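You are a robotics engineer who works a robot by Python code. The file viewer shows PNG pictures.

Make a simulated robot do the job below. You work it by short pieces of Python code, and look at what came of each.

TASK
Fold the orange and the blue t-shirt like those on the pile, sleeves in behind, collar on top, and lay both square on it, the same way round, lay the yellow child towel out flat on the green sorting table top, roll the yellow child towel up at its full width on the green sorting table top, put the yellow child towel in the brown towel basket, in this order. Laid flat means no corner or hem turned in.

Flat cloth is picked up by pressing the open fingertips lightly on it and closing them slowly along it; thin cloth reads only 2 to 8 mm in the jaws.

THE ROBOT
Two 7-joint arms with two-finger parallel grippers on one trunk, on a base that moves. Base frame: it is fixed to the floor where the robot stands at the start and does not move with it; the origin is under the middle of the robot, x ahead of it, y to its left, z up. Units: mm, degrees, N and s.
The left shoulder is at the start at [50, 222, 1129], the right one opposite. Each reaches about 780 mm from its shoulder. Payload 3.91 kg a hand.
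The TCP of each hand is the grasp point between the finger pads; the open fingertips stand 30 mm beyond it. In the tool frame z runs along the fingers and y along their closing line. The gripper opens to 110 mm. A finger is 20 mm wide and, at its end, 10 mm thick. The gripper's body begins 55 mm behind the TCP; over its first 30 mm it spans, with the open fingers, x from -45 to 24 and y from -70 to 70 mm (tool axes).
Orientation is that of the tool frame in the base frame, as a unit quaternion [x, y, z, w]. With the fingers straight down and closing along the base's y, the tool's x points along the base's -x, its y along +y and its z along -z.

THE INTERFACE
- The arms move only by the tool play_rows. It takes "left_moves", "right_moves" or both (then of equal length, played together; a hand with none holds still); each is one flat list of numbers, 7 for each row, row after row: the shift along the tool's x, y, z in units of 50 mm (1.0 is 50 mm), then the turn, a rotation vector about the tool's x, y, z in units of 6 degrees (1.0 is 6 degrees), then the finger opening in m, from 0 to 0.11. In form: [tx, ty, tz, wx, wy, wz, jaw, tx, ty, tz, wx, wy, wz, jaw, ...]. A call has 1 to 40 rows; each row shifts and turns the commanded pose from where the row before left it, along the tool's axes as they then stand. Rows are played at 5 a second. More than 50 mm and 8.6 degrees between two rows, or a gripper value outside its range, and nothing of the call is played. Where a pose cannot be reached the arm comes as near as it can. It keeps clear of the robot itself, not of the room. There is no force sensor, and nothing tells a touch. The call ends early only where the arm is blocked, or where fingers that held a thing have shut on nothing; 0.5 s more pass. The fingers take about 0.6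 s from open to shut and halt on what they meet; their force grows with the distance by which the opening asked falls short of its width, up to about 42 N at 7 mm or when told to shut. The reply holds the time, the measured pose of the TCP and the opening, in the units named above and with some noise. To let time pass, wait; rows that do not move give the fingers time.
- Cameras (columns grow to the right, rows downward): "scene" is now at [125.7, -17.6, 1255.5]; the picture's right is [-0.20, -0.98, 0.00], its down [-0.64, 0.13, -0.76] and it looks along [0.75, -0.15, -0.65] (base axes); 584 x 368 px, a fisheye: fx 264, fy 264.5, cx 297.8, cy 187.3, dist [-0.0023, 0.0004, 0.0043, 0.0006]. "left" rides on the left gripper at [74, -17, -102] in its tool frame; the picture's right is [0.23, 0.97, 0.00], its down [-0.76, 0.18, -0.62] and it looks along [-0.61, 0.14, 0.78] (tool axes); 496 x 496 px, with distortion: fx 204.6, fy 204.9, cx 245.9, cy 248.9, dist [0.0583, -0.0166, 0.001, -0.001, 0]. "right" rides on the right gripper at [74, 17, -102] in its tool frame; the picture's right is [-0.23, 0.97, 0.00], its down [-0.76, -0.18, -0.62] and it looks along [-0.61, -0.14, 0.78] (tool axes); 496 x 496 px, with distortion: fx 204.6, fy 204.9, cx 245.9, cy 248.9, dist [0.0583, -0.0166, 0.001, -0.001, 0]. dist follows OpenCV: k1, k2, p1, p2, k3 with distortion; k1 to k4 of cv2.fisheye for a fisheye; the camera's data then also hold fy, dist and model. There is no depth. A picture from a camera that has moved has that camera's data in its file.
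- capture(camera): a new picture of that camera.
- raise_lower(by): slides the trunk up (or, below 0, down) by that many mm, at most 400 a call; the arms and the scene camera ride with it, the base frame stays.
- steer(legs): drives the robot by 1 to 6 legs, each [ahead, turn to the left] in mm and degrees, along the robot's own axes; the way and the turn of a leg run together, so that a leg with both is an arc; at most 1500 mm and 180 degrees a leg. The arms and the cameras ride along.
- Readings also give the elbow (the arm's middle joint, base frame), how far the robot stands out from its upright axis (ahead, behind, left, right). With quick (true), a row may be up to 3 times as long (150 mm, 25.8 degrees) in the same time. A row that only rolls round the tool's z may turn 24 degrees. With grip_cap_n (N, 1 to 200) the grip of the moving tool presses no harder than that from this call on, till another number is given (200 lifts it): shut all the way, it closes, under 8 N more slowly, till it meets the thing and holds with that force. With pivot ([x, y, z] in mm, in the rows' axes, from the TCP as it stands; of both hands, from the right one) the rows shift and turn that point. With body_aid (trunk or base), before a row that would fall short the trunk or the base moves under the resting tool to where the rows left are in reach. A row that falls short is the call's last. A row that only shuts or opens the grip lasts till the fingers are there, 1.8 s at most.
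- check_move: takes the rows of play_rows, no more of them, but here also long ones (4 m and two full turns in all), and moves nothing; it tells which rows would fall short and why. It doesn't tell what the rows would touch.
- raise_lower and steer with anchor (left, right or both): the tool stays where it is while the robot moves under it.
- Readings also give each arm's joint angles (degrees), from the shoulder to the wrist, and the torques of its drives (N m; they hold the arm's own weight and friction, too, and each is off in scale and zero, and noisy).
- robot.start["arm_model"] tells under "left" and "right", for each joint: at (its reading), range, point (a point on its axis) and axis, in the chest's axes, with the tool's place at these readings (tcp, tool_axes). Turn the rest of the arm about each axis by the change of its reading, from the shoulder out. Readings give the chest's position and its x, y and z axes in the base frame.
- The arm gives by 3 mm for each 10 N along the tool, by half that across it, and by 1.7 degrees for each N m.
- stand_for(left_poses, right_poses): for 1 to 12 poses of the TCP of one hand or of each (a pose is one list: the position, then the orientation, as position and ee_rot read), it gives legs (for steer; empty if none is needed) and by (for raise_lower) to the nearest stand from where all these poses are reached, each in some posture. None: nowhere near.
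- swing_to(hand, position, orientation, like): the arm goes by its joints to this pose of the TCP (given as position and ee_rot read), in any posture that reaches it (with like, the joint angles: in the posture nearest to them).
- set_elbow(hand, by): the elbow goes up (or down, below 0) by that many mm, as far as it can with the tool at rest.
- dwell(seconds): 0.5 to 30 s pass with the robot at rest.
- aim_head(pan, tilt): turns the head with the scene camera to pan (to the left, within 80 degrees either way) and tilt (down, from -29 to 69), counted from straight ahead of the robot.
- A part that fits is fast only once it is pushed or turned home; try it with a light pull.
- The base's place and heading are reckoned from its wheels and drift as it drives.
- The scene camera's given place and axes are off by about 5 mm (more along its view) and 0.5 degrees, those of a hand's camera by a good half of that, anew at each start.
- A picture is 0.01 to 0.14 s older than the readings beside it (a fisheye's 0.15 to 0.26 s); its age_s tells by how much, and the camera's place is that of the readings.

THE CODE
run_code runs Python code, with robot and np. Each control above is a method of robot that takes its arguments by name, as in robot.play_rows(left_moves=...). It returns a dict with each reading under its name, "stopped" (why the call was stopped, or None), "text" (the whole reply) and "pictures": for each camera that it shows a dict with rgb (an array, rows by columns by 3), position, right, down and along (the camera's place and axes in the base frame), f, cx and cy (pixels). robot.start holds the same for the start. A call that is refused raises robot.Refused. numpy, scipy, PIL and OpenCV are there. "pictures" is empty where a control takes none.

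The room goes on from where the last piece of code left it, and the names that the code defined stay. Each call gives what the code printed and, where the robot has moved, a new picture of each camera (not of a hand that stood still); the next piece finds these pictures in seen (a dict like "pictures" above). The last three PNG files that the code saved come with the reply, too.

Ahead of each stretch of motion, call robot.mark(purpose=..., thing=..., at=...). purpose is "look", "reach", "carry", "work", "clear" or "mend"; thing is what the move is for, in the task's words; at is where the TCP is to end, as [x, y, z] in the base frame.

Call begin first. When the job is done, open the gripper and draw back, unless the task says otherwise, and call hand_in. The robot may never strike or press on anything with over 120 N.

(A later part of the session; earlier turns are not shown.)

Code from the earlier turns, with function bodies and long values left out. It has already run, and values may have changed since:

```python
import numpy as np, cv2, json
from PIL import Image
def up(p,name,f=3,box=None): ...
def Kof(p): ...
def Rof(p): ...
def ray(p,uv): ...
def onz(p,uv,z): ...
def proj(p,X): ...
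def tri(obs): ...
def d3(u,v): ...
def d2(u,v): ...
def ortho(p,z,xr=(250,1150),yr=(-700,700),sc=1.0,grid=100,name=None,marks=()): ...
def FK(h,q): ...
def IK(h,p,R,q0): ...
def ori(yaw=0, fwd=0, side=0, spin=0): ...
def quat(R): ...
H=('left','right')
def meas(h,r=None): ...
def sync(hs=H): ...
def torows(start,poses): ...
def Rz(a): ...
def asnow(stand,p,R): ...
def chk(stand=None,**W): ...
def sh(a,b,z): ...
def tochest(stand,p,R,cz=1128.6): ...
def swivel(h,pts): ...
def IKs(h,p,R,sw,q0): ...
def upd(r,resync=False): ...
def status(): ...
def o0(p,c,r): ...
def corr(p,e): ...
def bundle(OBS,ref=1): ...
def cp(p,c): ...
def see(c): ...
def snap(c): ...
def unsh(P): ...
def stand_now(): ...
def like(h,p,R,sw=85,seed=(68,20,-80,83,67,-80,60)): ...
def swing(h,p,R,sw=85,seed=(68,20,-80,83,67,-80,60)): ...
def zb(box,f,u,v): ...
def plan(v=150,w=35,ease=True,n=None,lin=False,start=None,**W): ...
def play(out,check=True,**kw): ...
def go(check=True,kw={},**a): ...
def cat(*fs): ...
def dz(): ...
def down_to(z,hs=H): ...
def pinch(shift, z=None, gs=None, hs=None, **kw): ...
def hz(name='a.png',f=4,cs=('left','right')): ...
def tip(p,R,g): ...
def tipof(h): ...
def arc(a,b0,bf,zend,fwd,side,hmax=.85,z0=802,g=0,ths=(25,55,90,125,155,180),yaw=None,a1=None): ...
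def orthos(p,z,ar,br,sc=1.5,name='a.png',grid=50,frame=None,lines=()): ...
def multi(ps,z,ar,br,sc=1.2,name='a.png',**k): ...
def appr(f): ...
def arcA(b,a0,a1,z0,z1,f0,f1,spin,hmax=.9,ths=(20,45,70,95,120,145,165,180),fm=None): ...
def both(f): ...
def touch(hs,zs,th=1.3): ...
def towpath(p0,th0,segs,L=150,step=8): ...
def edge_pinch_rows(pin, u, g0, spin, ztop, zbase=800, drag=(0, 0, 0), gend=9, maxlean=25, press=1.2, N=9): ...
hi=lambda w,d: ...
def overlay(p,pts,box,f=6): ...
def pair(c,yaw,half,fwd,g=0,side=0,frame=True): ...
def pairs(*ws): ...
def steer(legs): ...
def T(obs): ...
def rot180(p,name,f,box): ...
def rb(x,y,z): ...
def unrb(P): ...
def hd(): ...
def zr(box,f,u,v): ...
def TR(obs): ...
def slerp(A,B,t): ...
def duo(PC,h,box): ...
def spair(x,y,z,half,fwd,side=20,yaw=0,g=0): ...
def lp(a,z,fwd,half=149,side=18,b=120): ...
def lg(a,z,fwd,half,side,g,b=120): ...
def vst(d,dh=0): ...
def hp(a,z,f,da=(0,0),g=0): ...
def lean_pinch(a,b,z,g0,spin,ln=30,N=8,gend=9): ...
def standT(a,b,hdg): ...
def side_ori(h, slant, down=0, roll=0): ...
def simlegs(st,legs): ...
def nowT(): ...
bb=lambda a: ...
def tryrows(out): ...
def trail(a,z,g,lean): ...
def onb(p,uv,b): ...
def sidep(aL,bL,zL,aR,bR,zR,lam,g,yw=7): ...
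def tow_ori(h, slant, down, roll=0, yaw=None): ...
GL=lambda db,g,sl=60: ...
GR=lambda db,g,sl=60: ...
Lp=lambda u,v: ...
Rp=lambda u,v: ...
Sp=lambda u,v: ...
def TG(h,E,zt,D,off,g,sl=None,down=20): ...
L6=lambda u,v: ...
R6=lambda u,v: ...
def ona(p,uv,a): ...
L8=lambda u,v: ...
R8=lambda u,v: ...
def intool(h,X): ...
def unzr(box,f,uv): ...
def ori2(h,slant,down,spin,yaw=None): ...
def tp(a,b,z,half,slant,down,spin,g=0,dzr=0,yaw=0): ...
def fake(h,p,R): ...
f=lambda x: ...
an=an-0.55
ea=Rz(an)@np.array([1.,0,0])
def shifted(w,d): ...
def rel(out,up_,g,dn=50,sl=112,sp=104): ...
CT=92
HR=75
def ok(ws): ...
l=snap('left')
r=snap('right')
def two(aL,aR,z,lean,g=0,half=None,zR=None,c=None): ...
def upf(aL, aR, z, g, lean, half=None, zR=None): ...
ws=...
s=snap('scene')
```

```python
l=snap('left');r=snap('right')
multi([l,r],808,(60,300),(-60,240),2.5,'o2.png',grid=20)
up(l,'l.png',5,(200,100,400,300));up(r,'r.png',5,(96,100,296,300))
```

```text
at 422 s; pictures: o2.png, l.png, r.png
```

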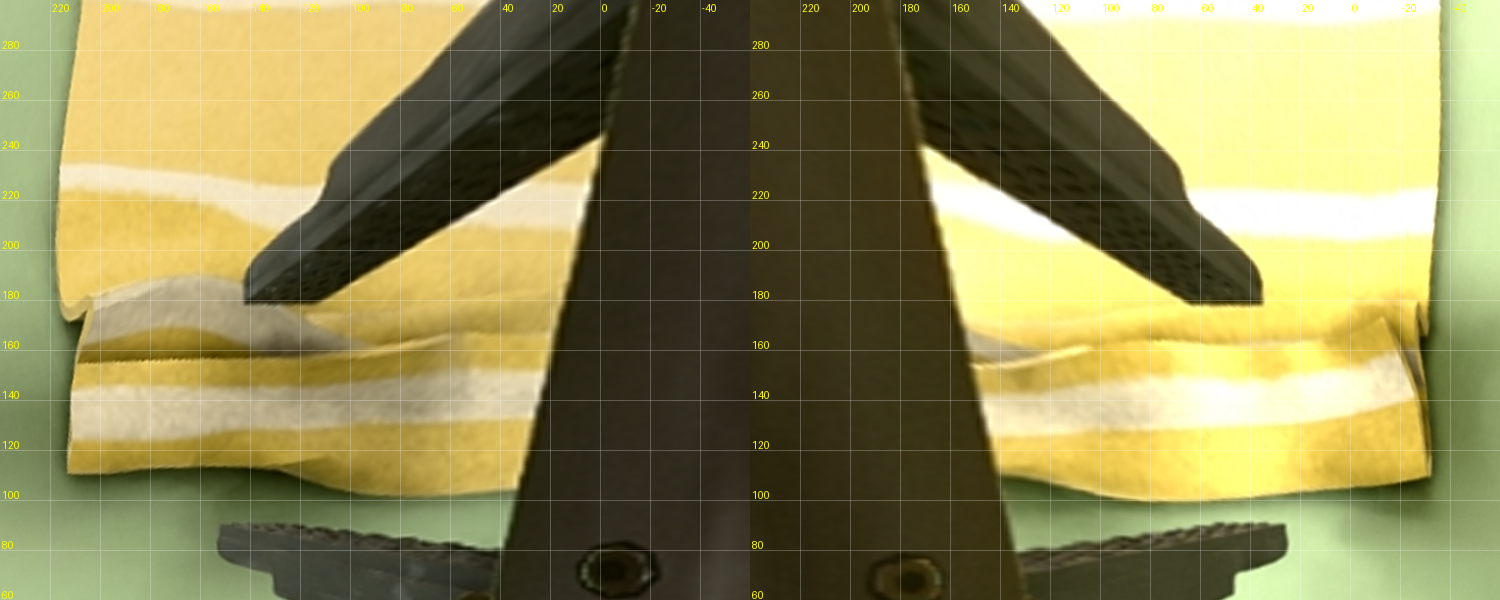

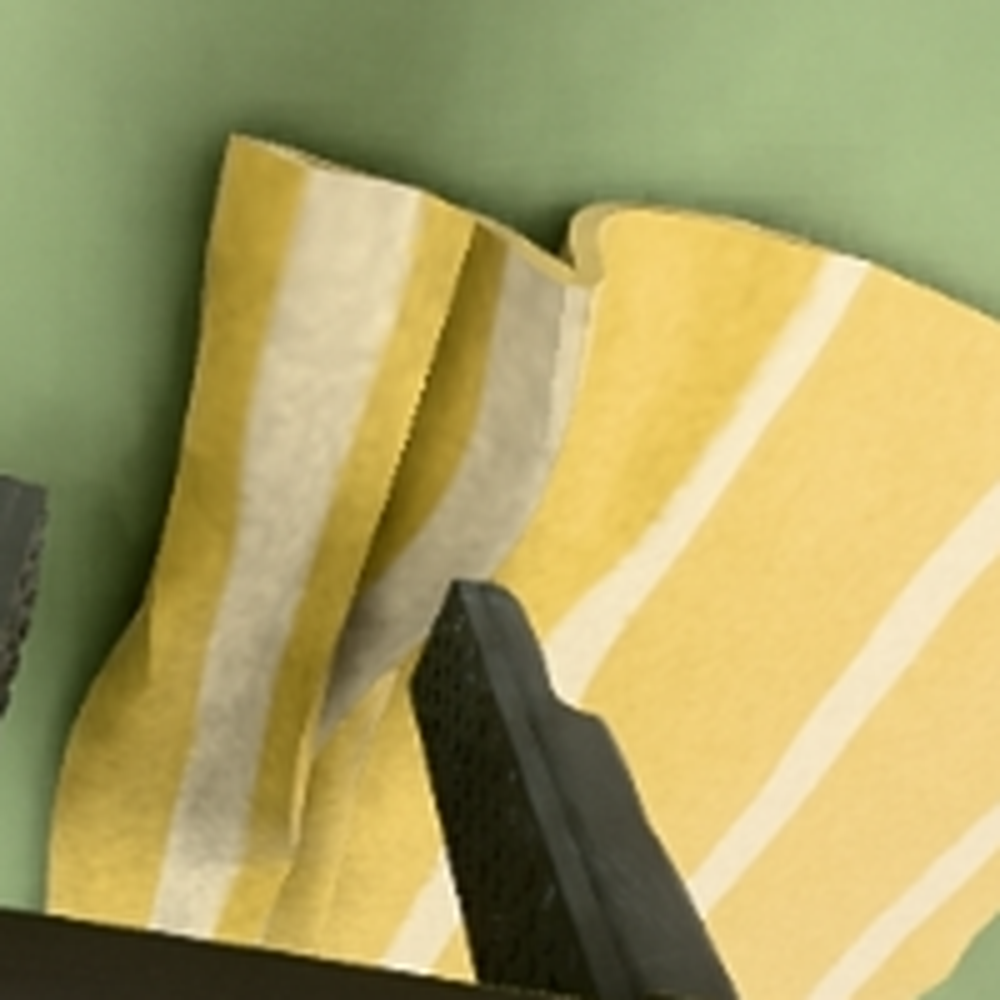

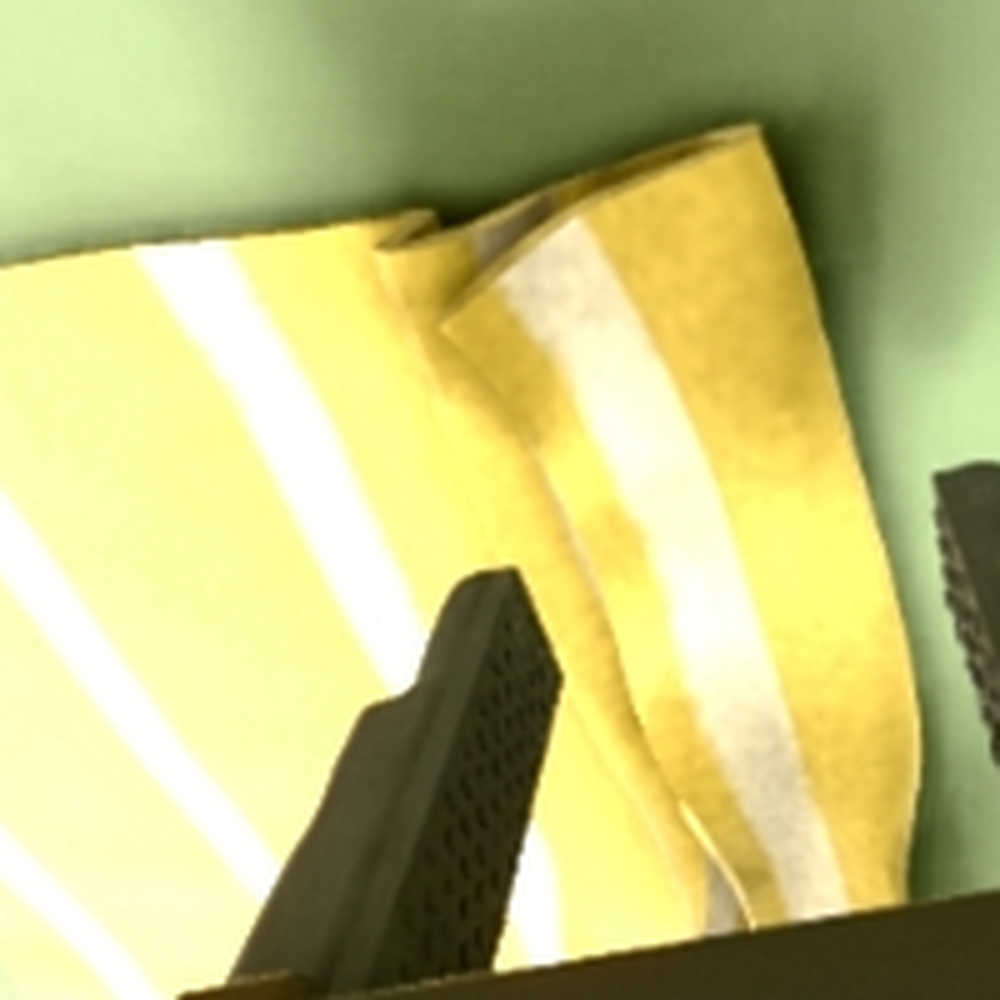

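```python
HR=66
robot.mark(purpose="reach",thing="yellow child towel",at=list(sh(120,CT+HR,805)))
go(v=80,**pairs(two(120,112,830,11,.037),two(120,112,809,11,.037)))
touch(H,[806.5,805,804,803,802],th=1.1);dz()
hz('h.png',3)
```

```text
806.5 {'left': np.float64(-0.2), 'right': np.float64(-0.6)}
805 {'left': np.float64(0.6), 'right': np.float64(0.2)}
804 {'left': np.float64(1.6), 'right': np.float64(1.2)}
left cmd [ 487.7 -133.   833.4] err [ 0.3 -0.5  1.6] gap 37.2 tq [10.19, -0.87, 5.43, 0.13, -0.12, 0.14, 0.0]
right cmd [ 465.1 -263.3  833.4] err [-0.2 -1.   1.2] gap 37.2 tq [8.53, -0.79, 4.28, 0.46, -0.15, 0.18, -0.02]
at 425 s; pictures: scene, right, left, h.png
```

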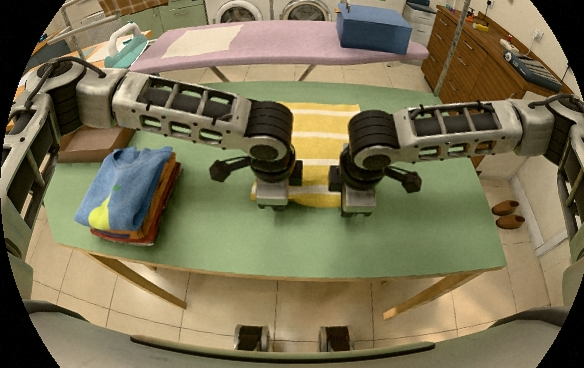

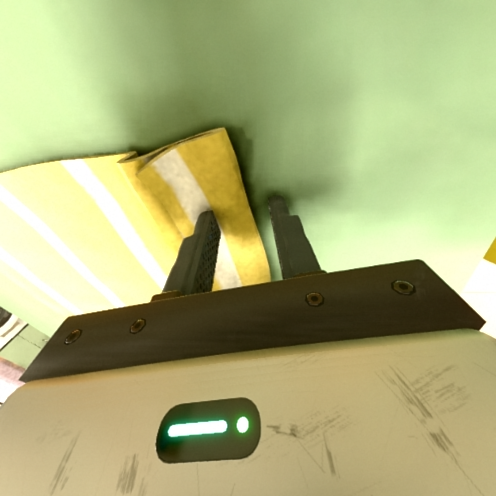

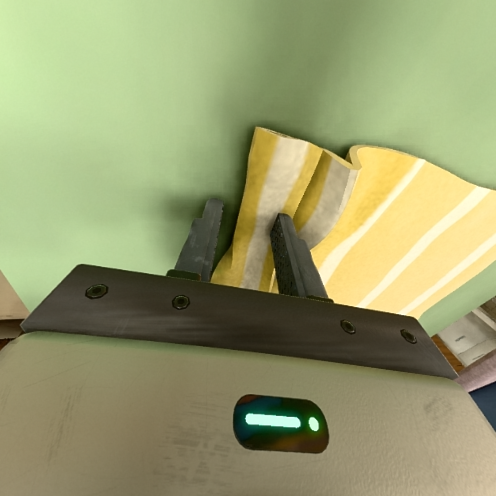

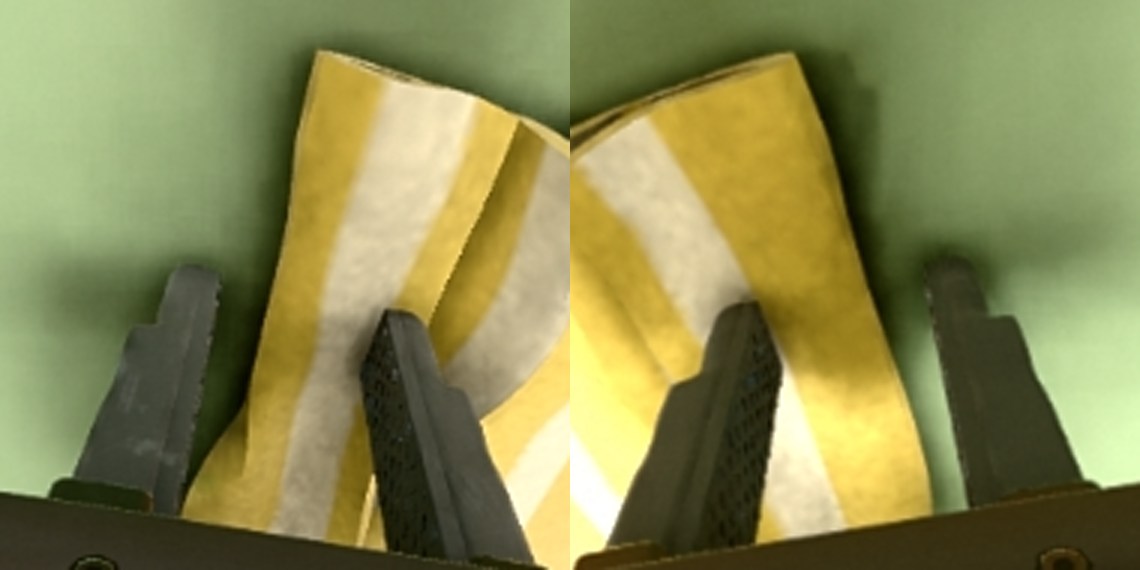

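```python
pinch({h:ea*1.0 for h in H});dz()
hz('h.png',3)
```

```text
left cmd [ 504.1 -134.9  833.4] err [-1.4  0.1  1.8] gap 7.2 tq [11.2, 0.26, 5.96, -1.0, -0.31, 0.27, -0.02]
right cmd [ 481.5 -265.2  833.4] err [-1.5  2.   3.3] gap 6.2 tq [9.01, 1.95, 3.2, -0.88, -0.33, -0.76, -0.04]
at 426 s; pictures: scene, right, left, h.png
```

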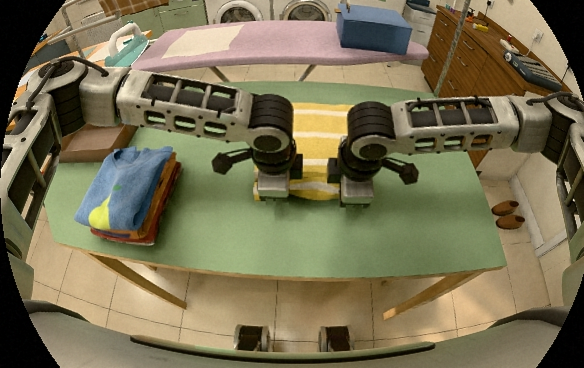

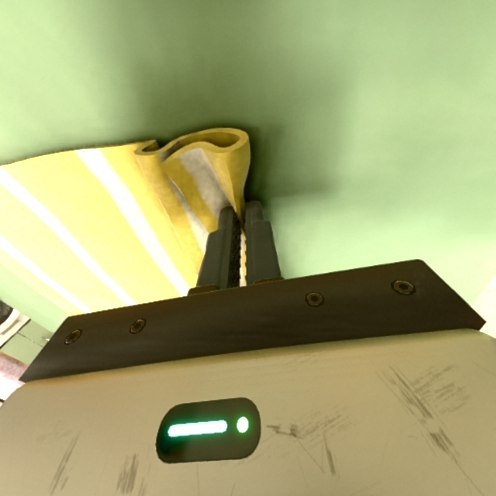

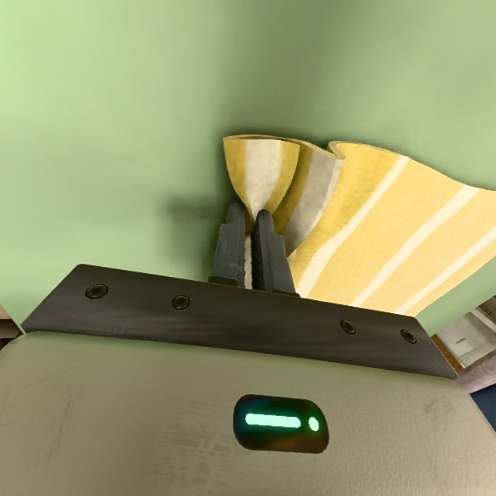

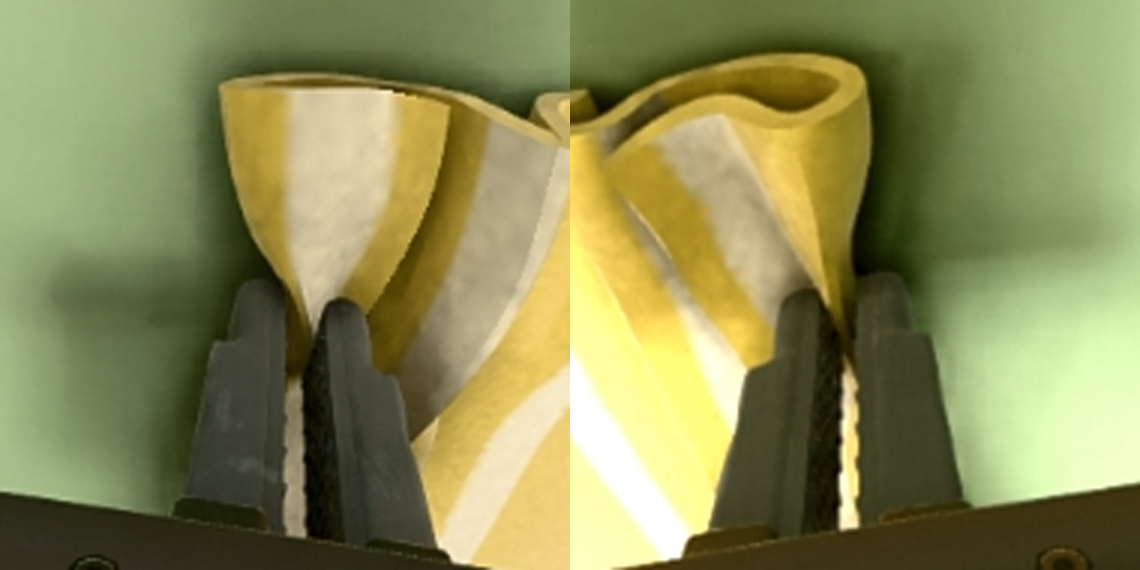

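```python
robot.mark(purpose="work",thing="yellow child towel",at=list(sh(48,CT+HR,815)))
go(v=70,**pairs(two(128,120,812,14),two(52,46,816,25)));dz()
hz('h.png',3);s=snap('scene');l=snap('left');r=snap('right')
multi([l,r],806,(0,300),(-60,240),2.5,'o2.png',grid=20)
multi([s],803,(-80,500),(-150,330),1.5,'o.png')
```

```text
left cmd [ 413.2 -124.8  843.2] err [ 0.3 -0.5 -0.3] gap 6.7 tq [10.86, -0.16, 6.22, 1.14, -0.21, -0.2, -0.03]
right cmd [ 392.6 -255.3  843.2] err [-0.3 -0.9 -0.7] gap 6.0 tq [8.55, -0.46, 4.47, 1.6, -0.22, -0.24, 0.01]
at 428 s; pictures: scene, right, left, h.png, o2.png, o.png
```

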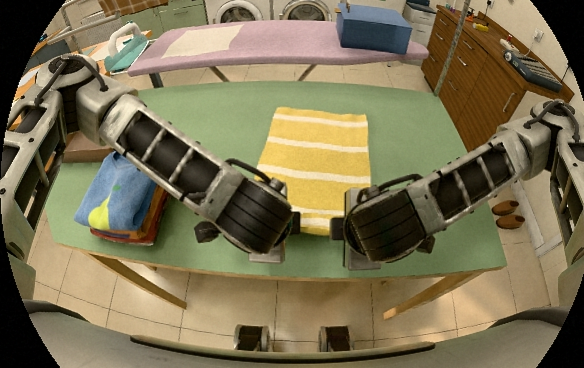

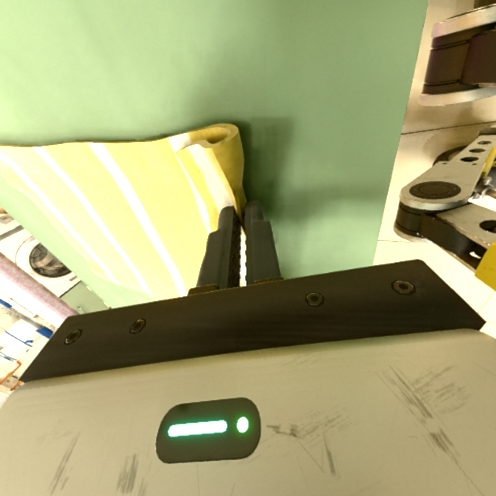

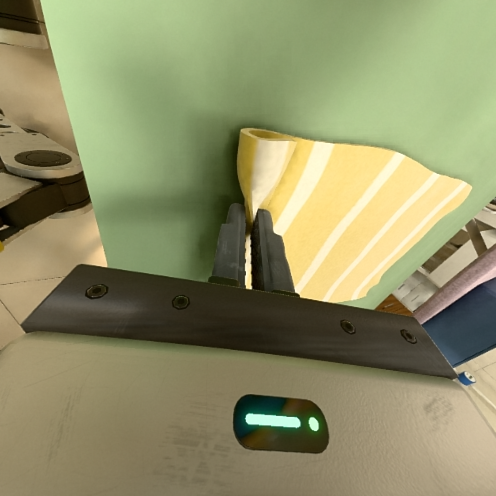

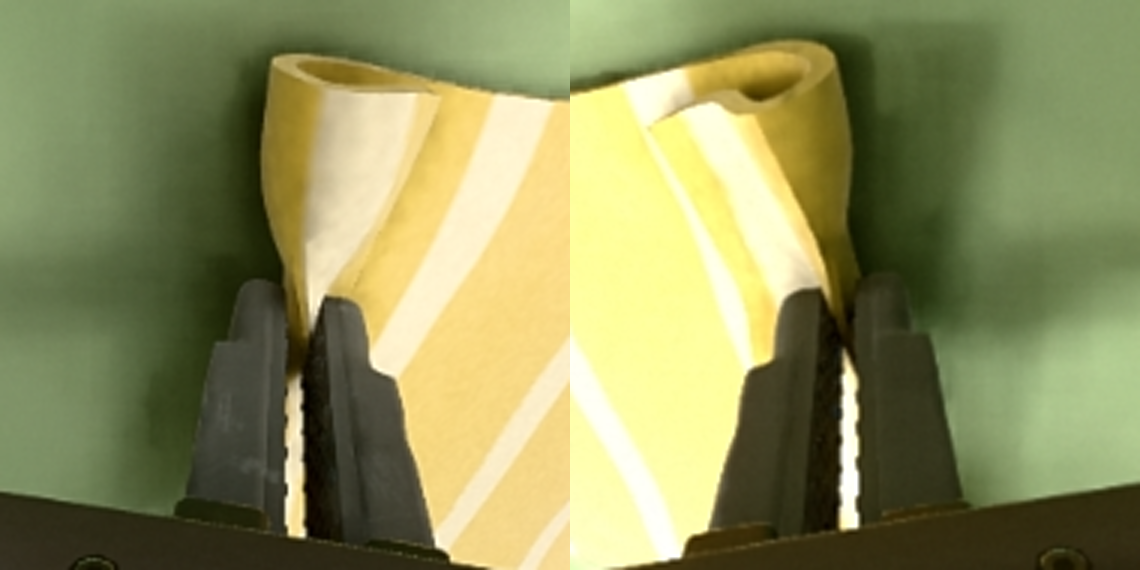

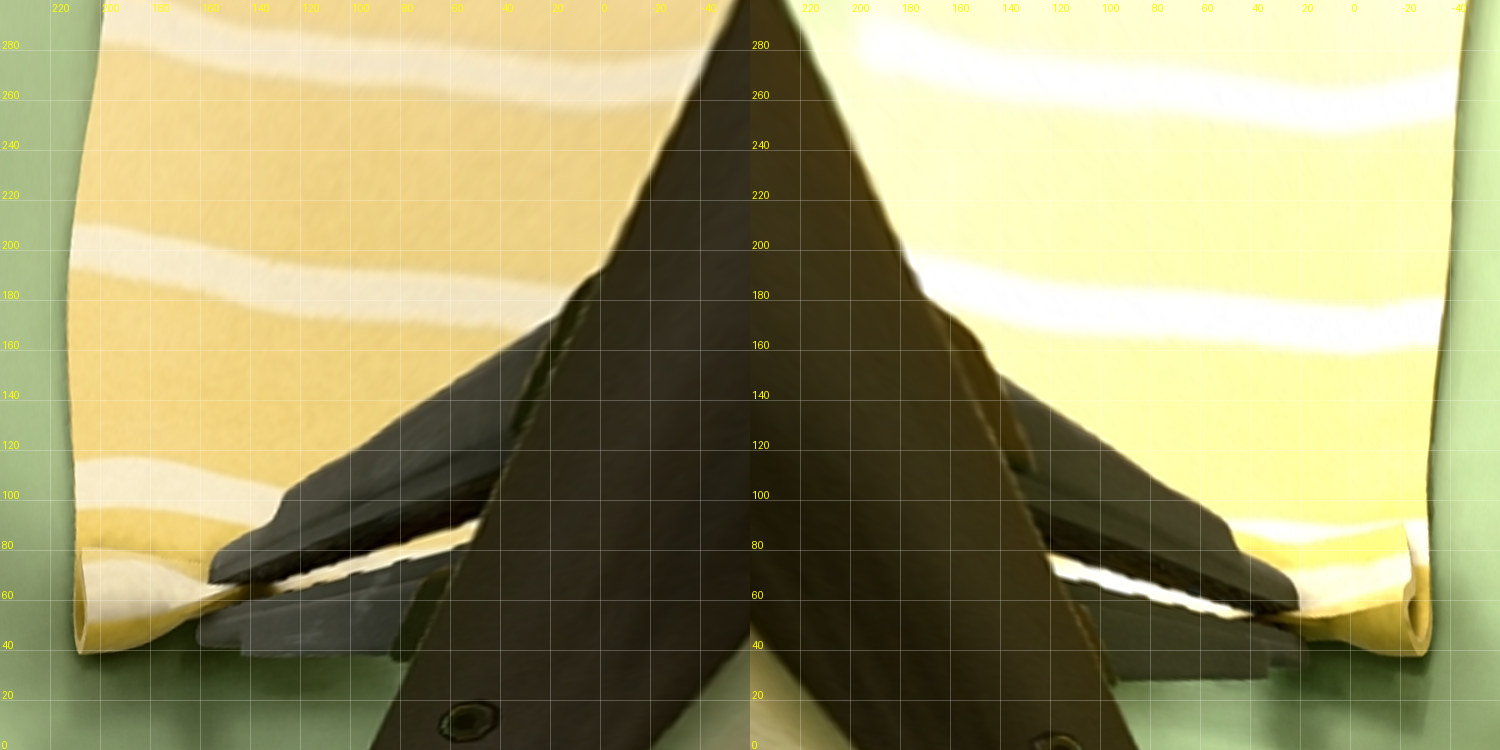

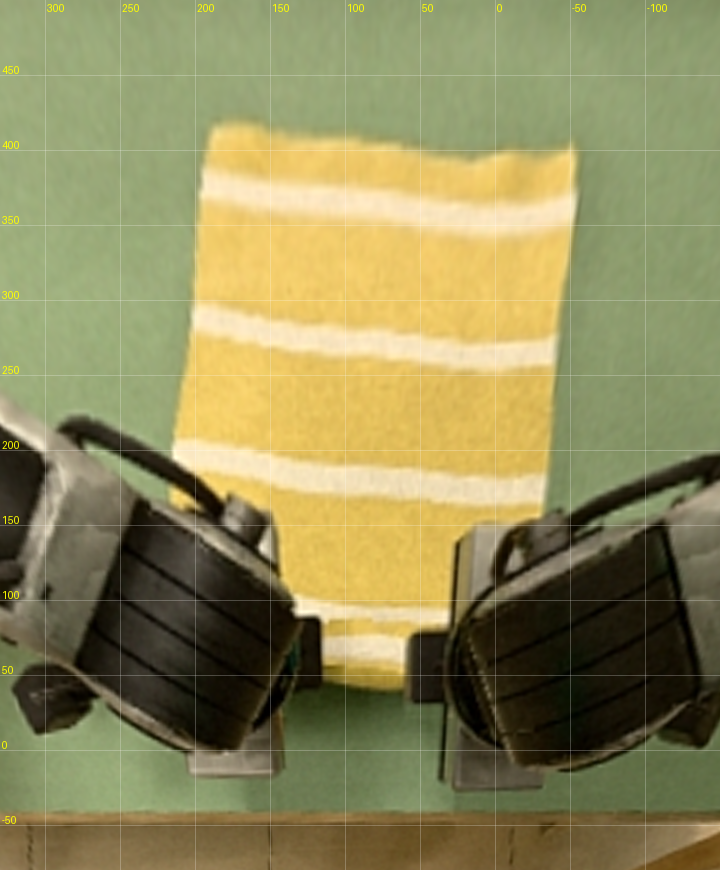

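```python
ws=[two(28,44,817,12),two(33,47,834,-4,zR=826),two(58,60,843,-24,zR=832),two(82,72,836,-41,zR=829),two(93,78,822,-52,zR=821)]
go(v=55,w=35,**pairs(*ws));dz()
def look3(z=808,ar=(0,200)):
    global s,l,r
    s=snap('scene');l=snap('left');r=snap('right')
    ims=[cv2.resize(p['rgb'][90:300,x0:x0+210],None,fx=3,fy=3,interpolation=cv2.INTER_CUBIC) for p,x0 in ((l,160),(r,126))]
    Image.fromarray(np.hstack(ims)).save('h.png');multi([s],z,ar,(-70,250),3.5,'o.png',grid=20)
look3()
```

```text
left cmd [ 490.  -133.3  840.5] err [-0.3 -0.4  0.1] gap 5.8 tq [14.73, -0.56, 4.33, 0.41, 0.19, -0.64, 0.1]
right cmd [ 460.5 -262.8  839.5] err [-0.5 -0.7 -0.7] gap 3.8 tq [12.82, -0.46, 4.76, 0.37, 0.69, -0.73, -0.03]
at 432 s; pictures: scene, right, left, h.png, o.png
```

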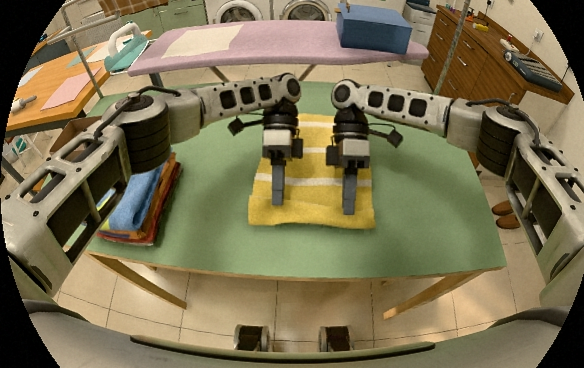

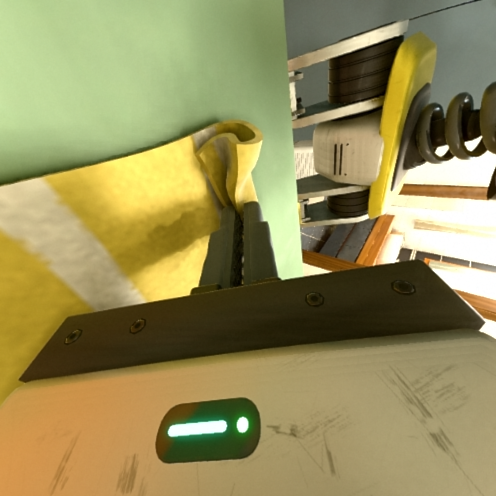

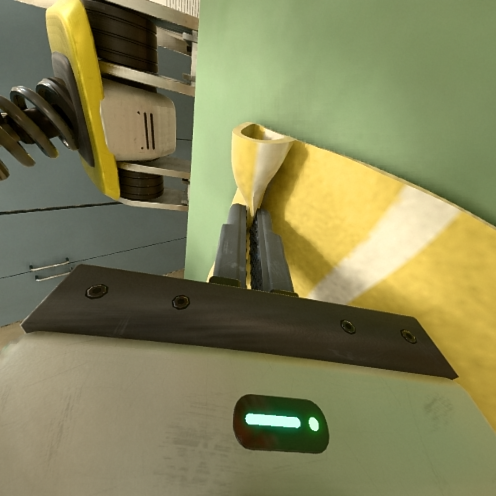

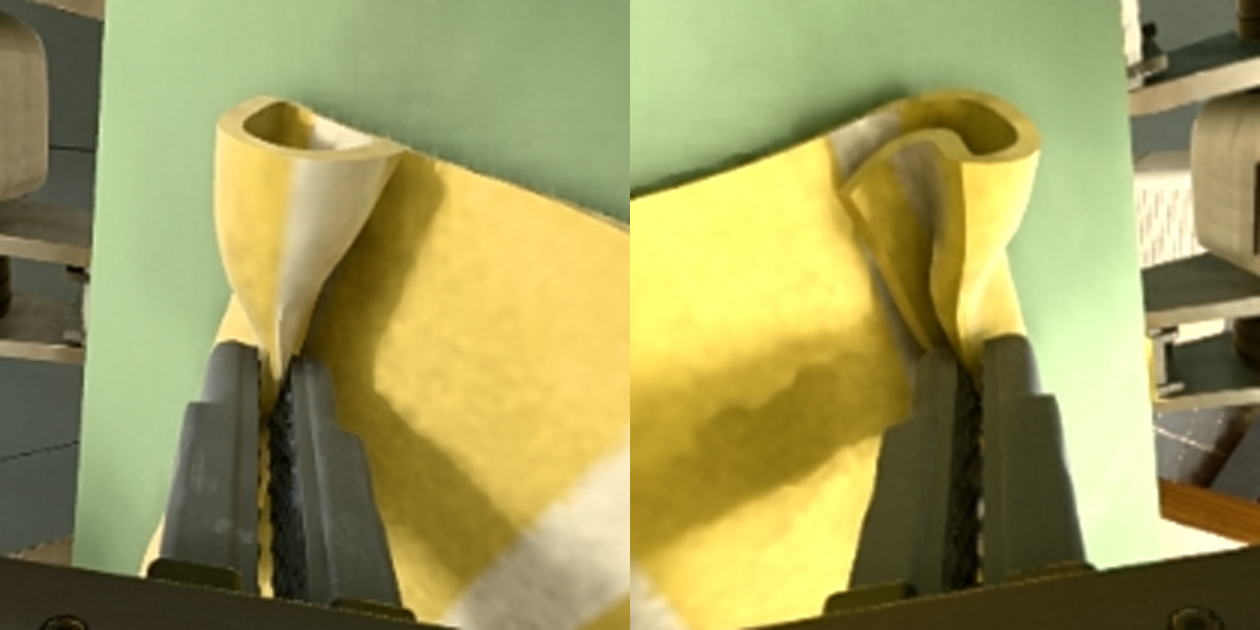

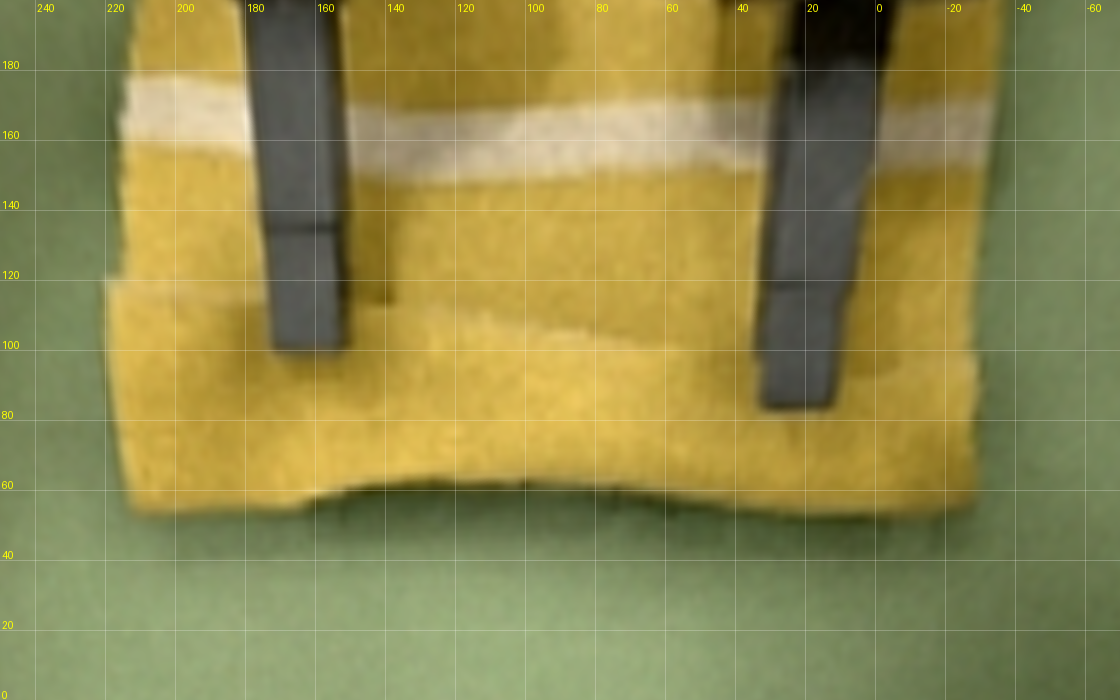

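```python
ws=[two(96,81,827,-47,.016,zR=826),two(112,98,842,-38,.024),two(104,94,862,-10,.05),two(82,76,862,14,.066)]
go(v=70,w=42,**pairs(*ws));dz();look3()
multi([l,r],812,(0,200),(-60,240),2.5,'o2.png',grid=20)
```

```text
left cmd [ 448.4 -128.7  891.1] err [-0.3 -0.2 -0.4] gap 67.2 tq [10.92, 1.09, 6.66, -0.63, -0.12, -0.13, -0.04]
right cmd [ 427.8 -259.2  891.1] err [-0.6 -0.2 -0.3] gap 67.0 tq [9.66, 0.54, 5.4, 0.06, -0.16, -0.1, -0.03]
at 434 s; pictures: scene, right, left, h.png, o.png, o2.png
```

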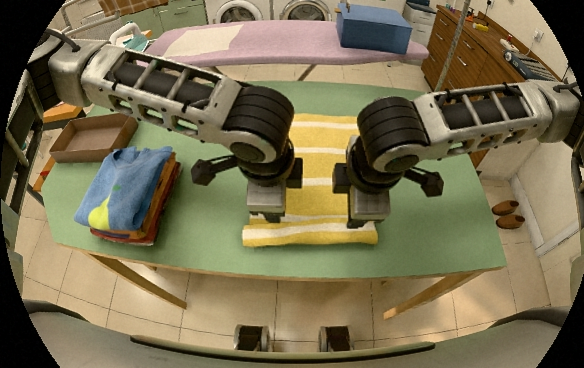

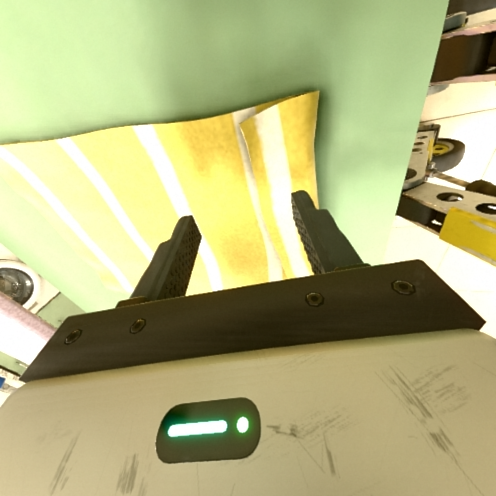

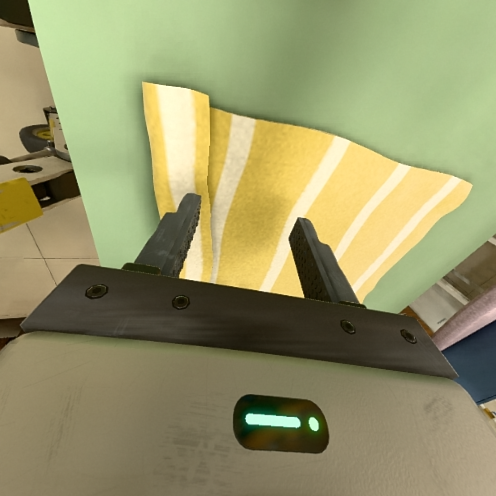

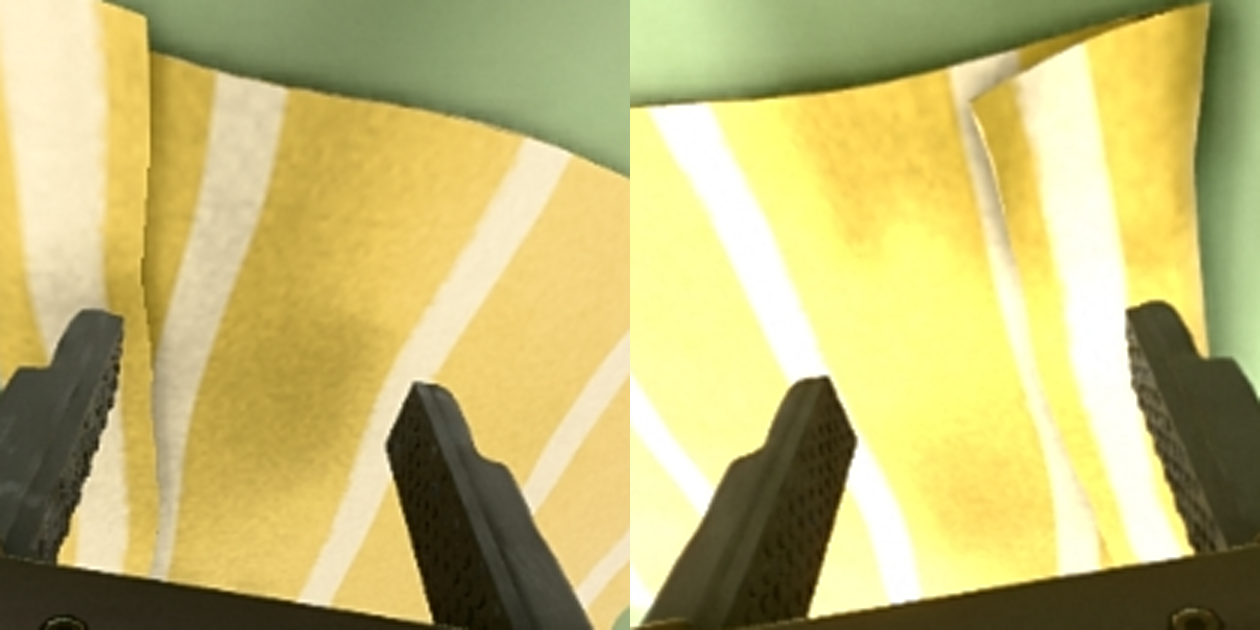

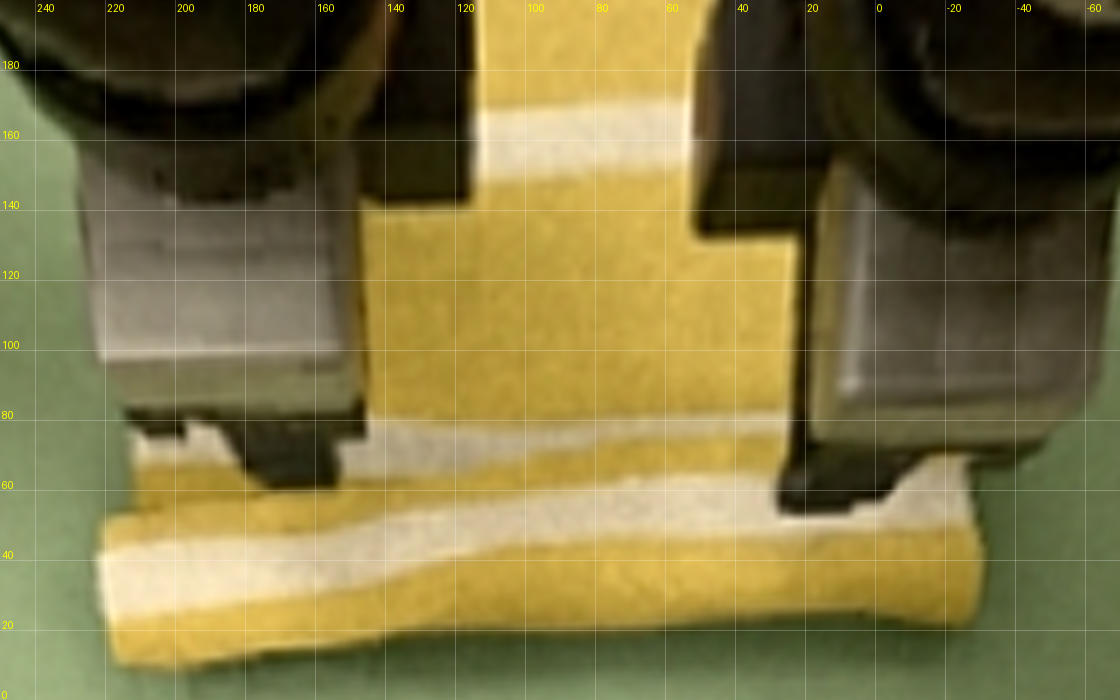

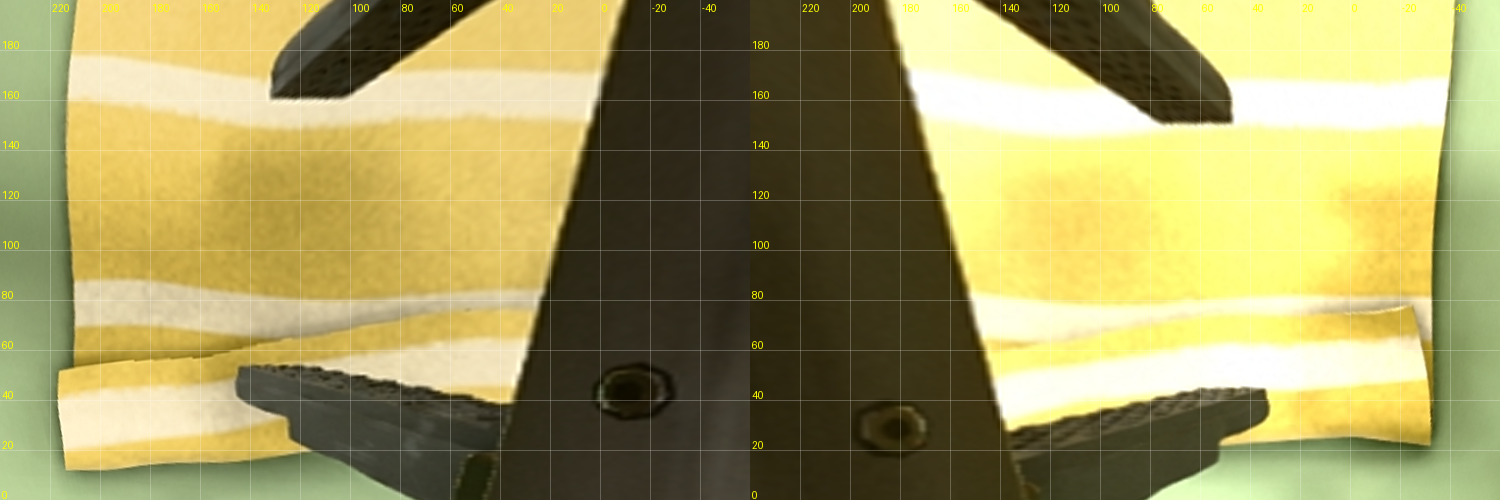

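```python
HR=83;CT=95
robot.mark(purpose="mend",thing="yellow child towel",at=list(sh(25,CT+HR,804)))
go(v=90,w=40,**pairs(two(26,35,835,9,.043),two(23,33,807.5,8,.043)))
touch(H,[804.5,803.5,802.5],th=1.1);dz();look3(ar=(-30,170))
```

```text
804.5 {'left': np.float64(0.2), 'right': np.float64(-0.0)}
803.5 {'left': np.float64(1.1), 'right': np.float64(0.7)}
802.5 {'right': np.float64(1.7)}
left cmd [ 395.  -102.6  833.2] err [-0.  -0.2  1.1] gap 43.2 tq [9.62, -0.67, 5.24, 0.79, -0.12, 0.05, 0.01]
right cmd [ 386.6 -268.7  832.2] err [-0.5 -0.7  1.7] gap 43.0 tq [6.97, -0.63, 3.52, 0.59, -0.13, 0.21, -0.01]
at 437 s; pictures: scene, right, left, h.png, o.png
```

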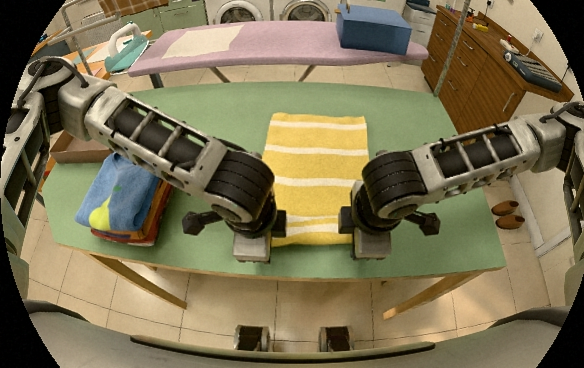

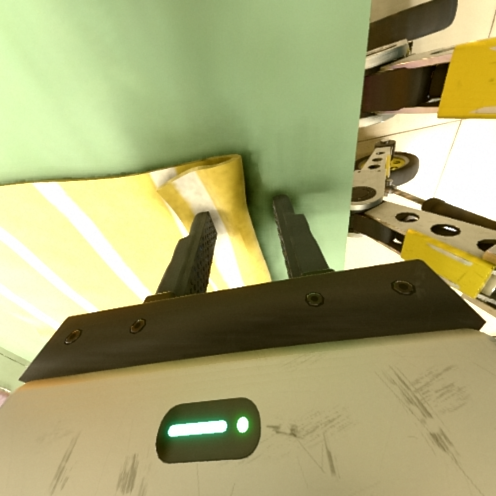

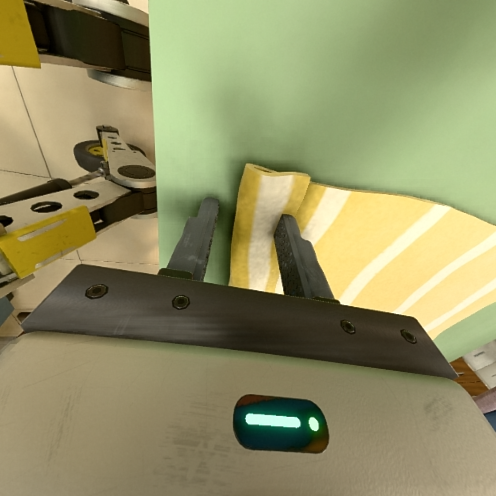

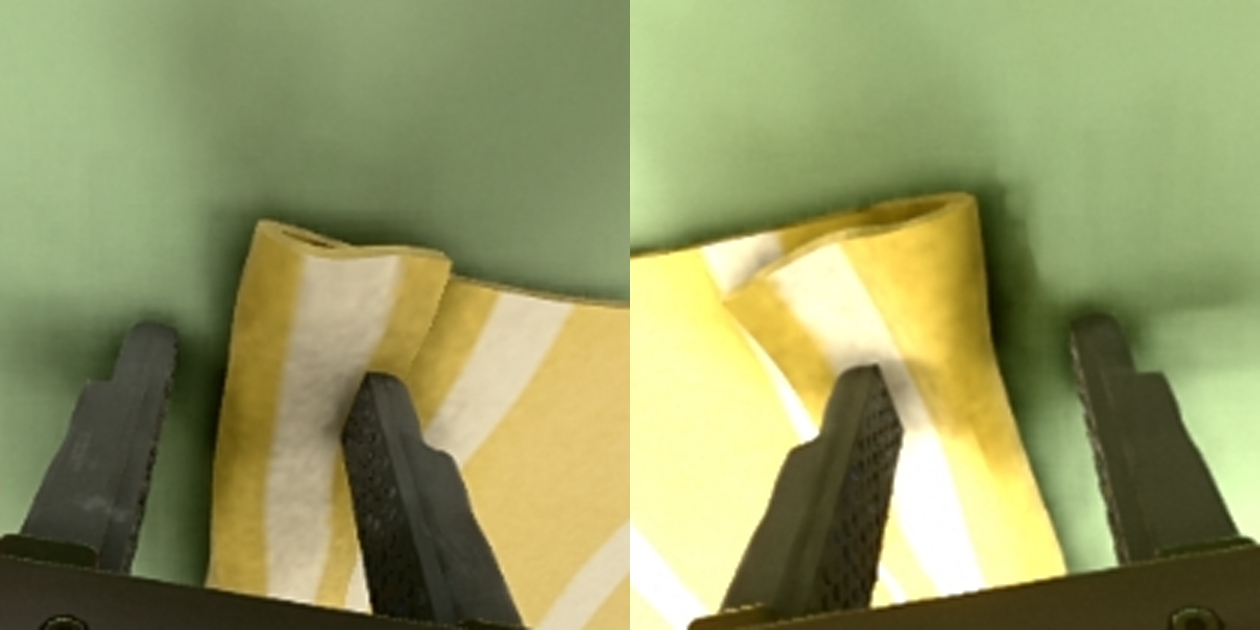

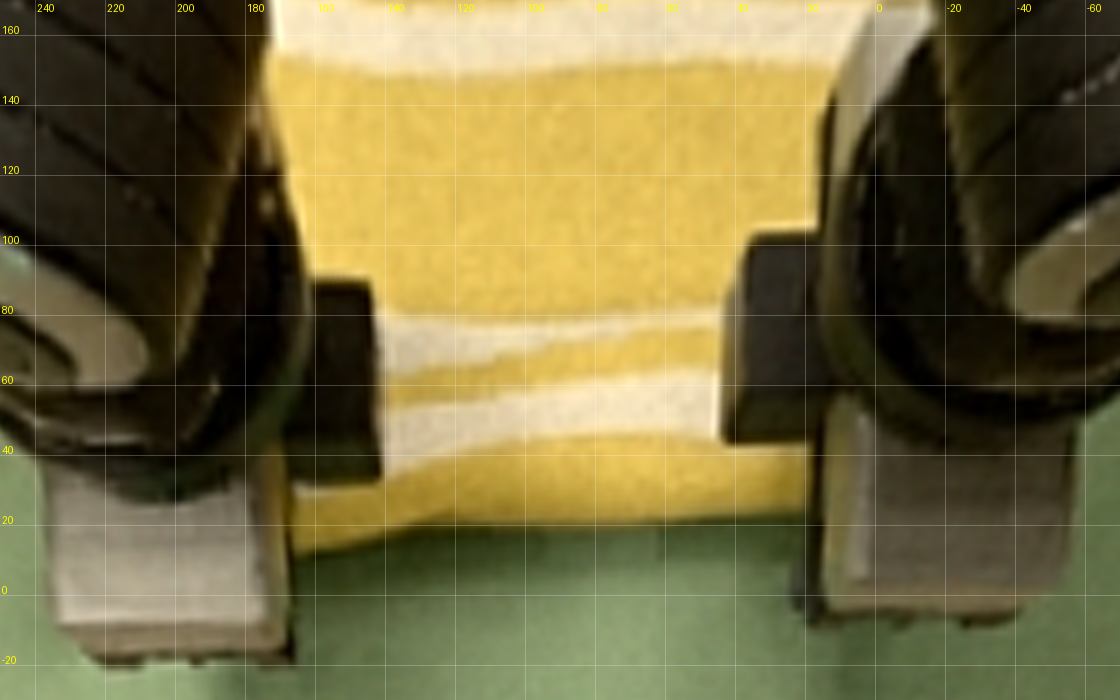

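```python
pinch({h:ea*1.05+np.array([0,0,.04]) for h in H});dz();look3(ar=(-30,170))
```

```text
left cmd [ 415.4 -104.9  834. ] err [-1.7 -0.2  1.1] gap 7.2 tq [10.66, 1.38, 5.18, -1.04, -0.41, -0.18, -0.05]
right cmd [ 406.9 -271.   833. ] err [-2.5  0.5  1.9] gap 7.0 tq [9.11, 0.86, 4.12, -0.84, -0.74, -0.27, -0.01]
at 439 s; pictures: scene, right, left, h.png, o.png
```

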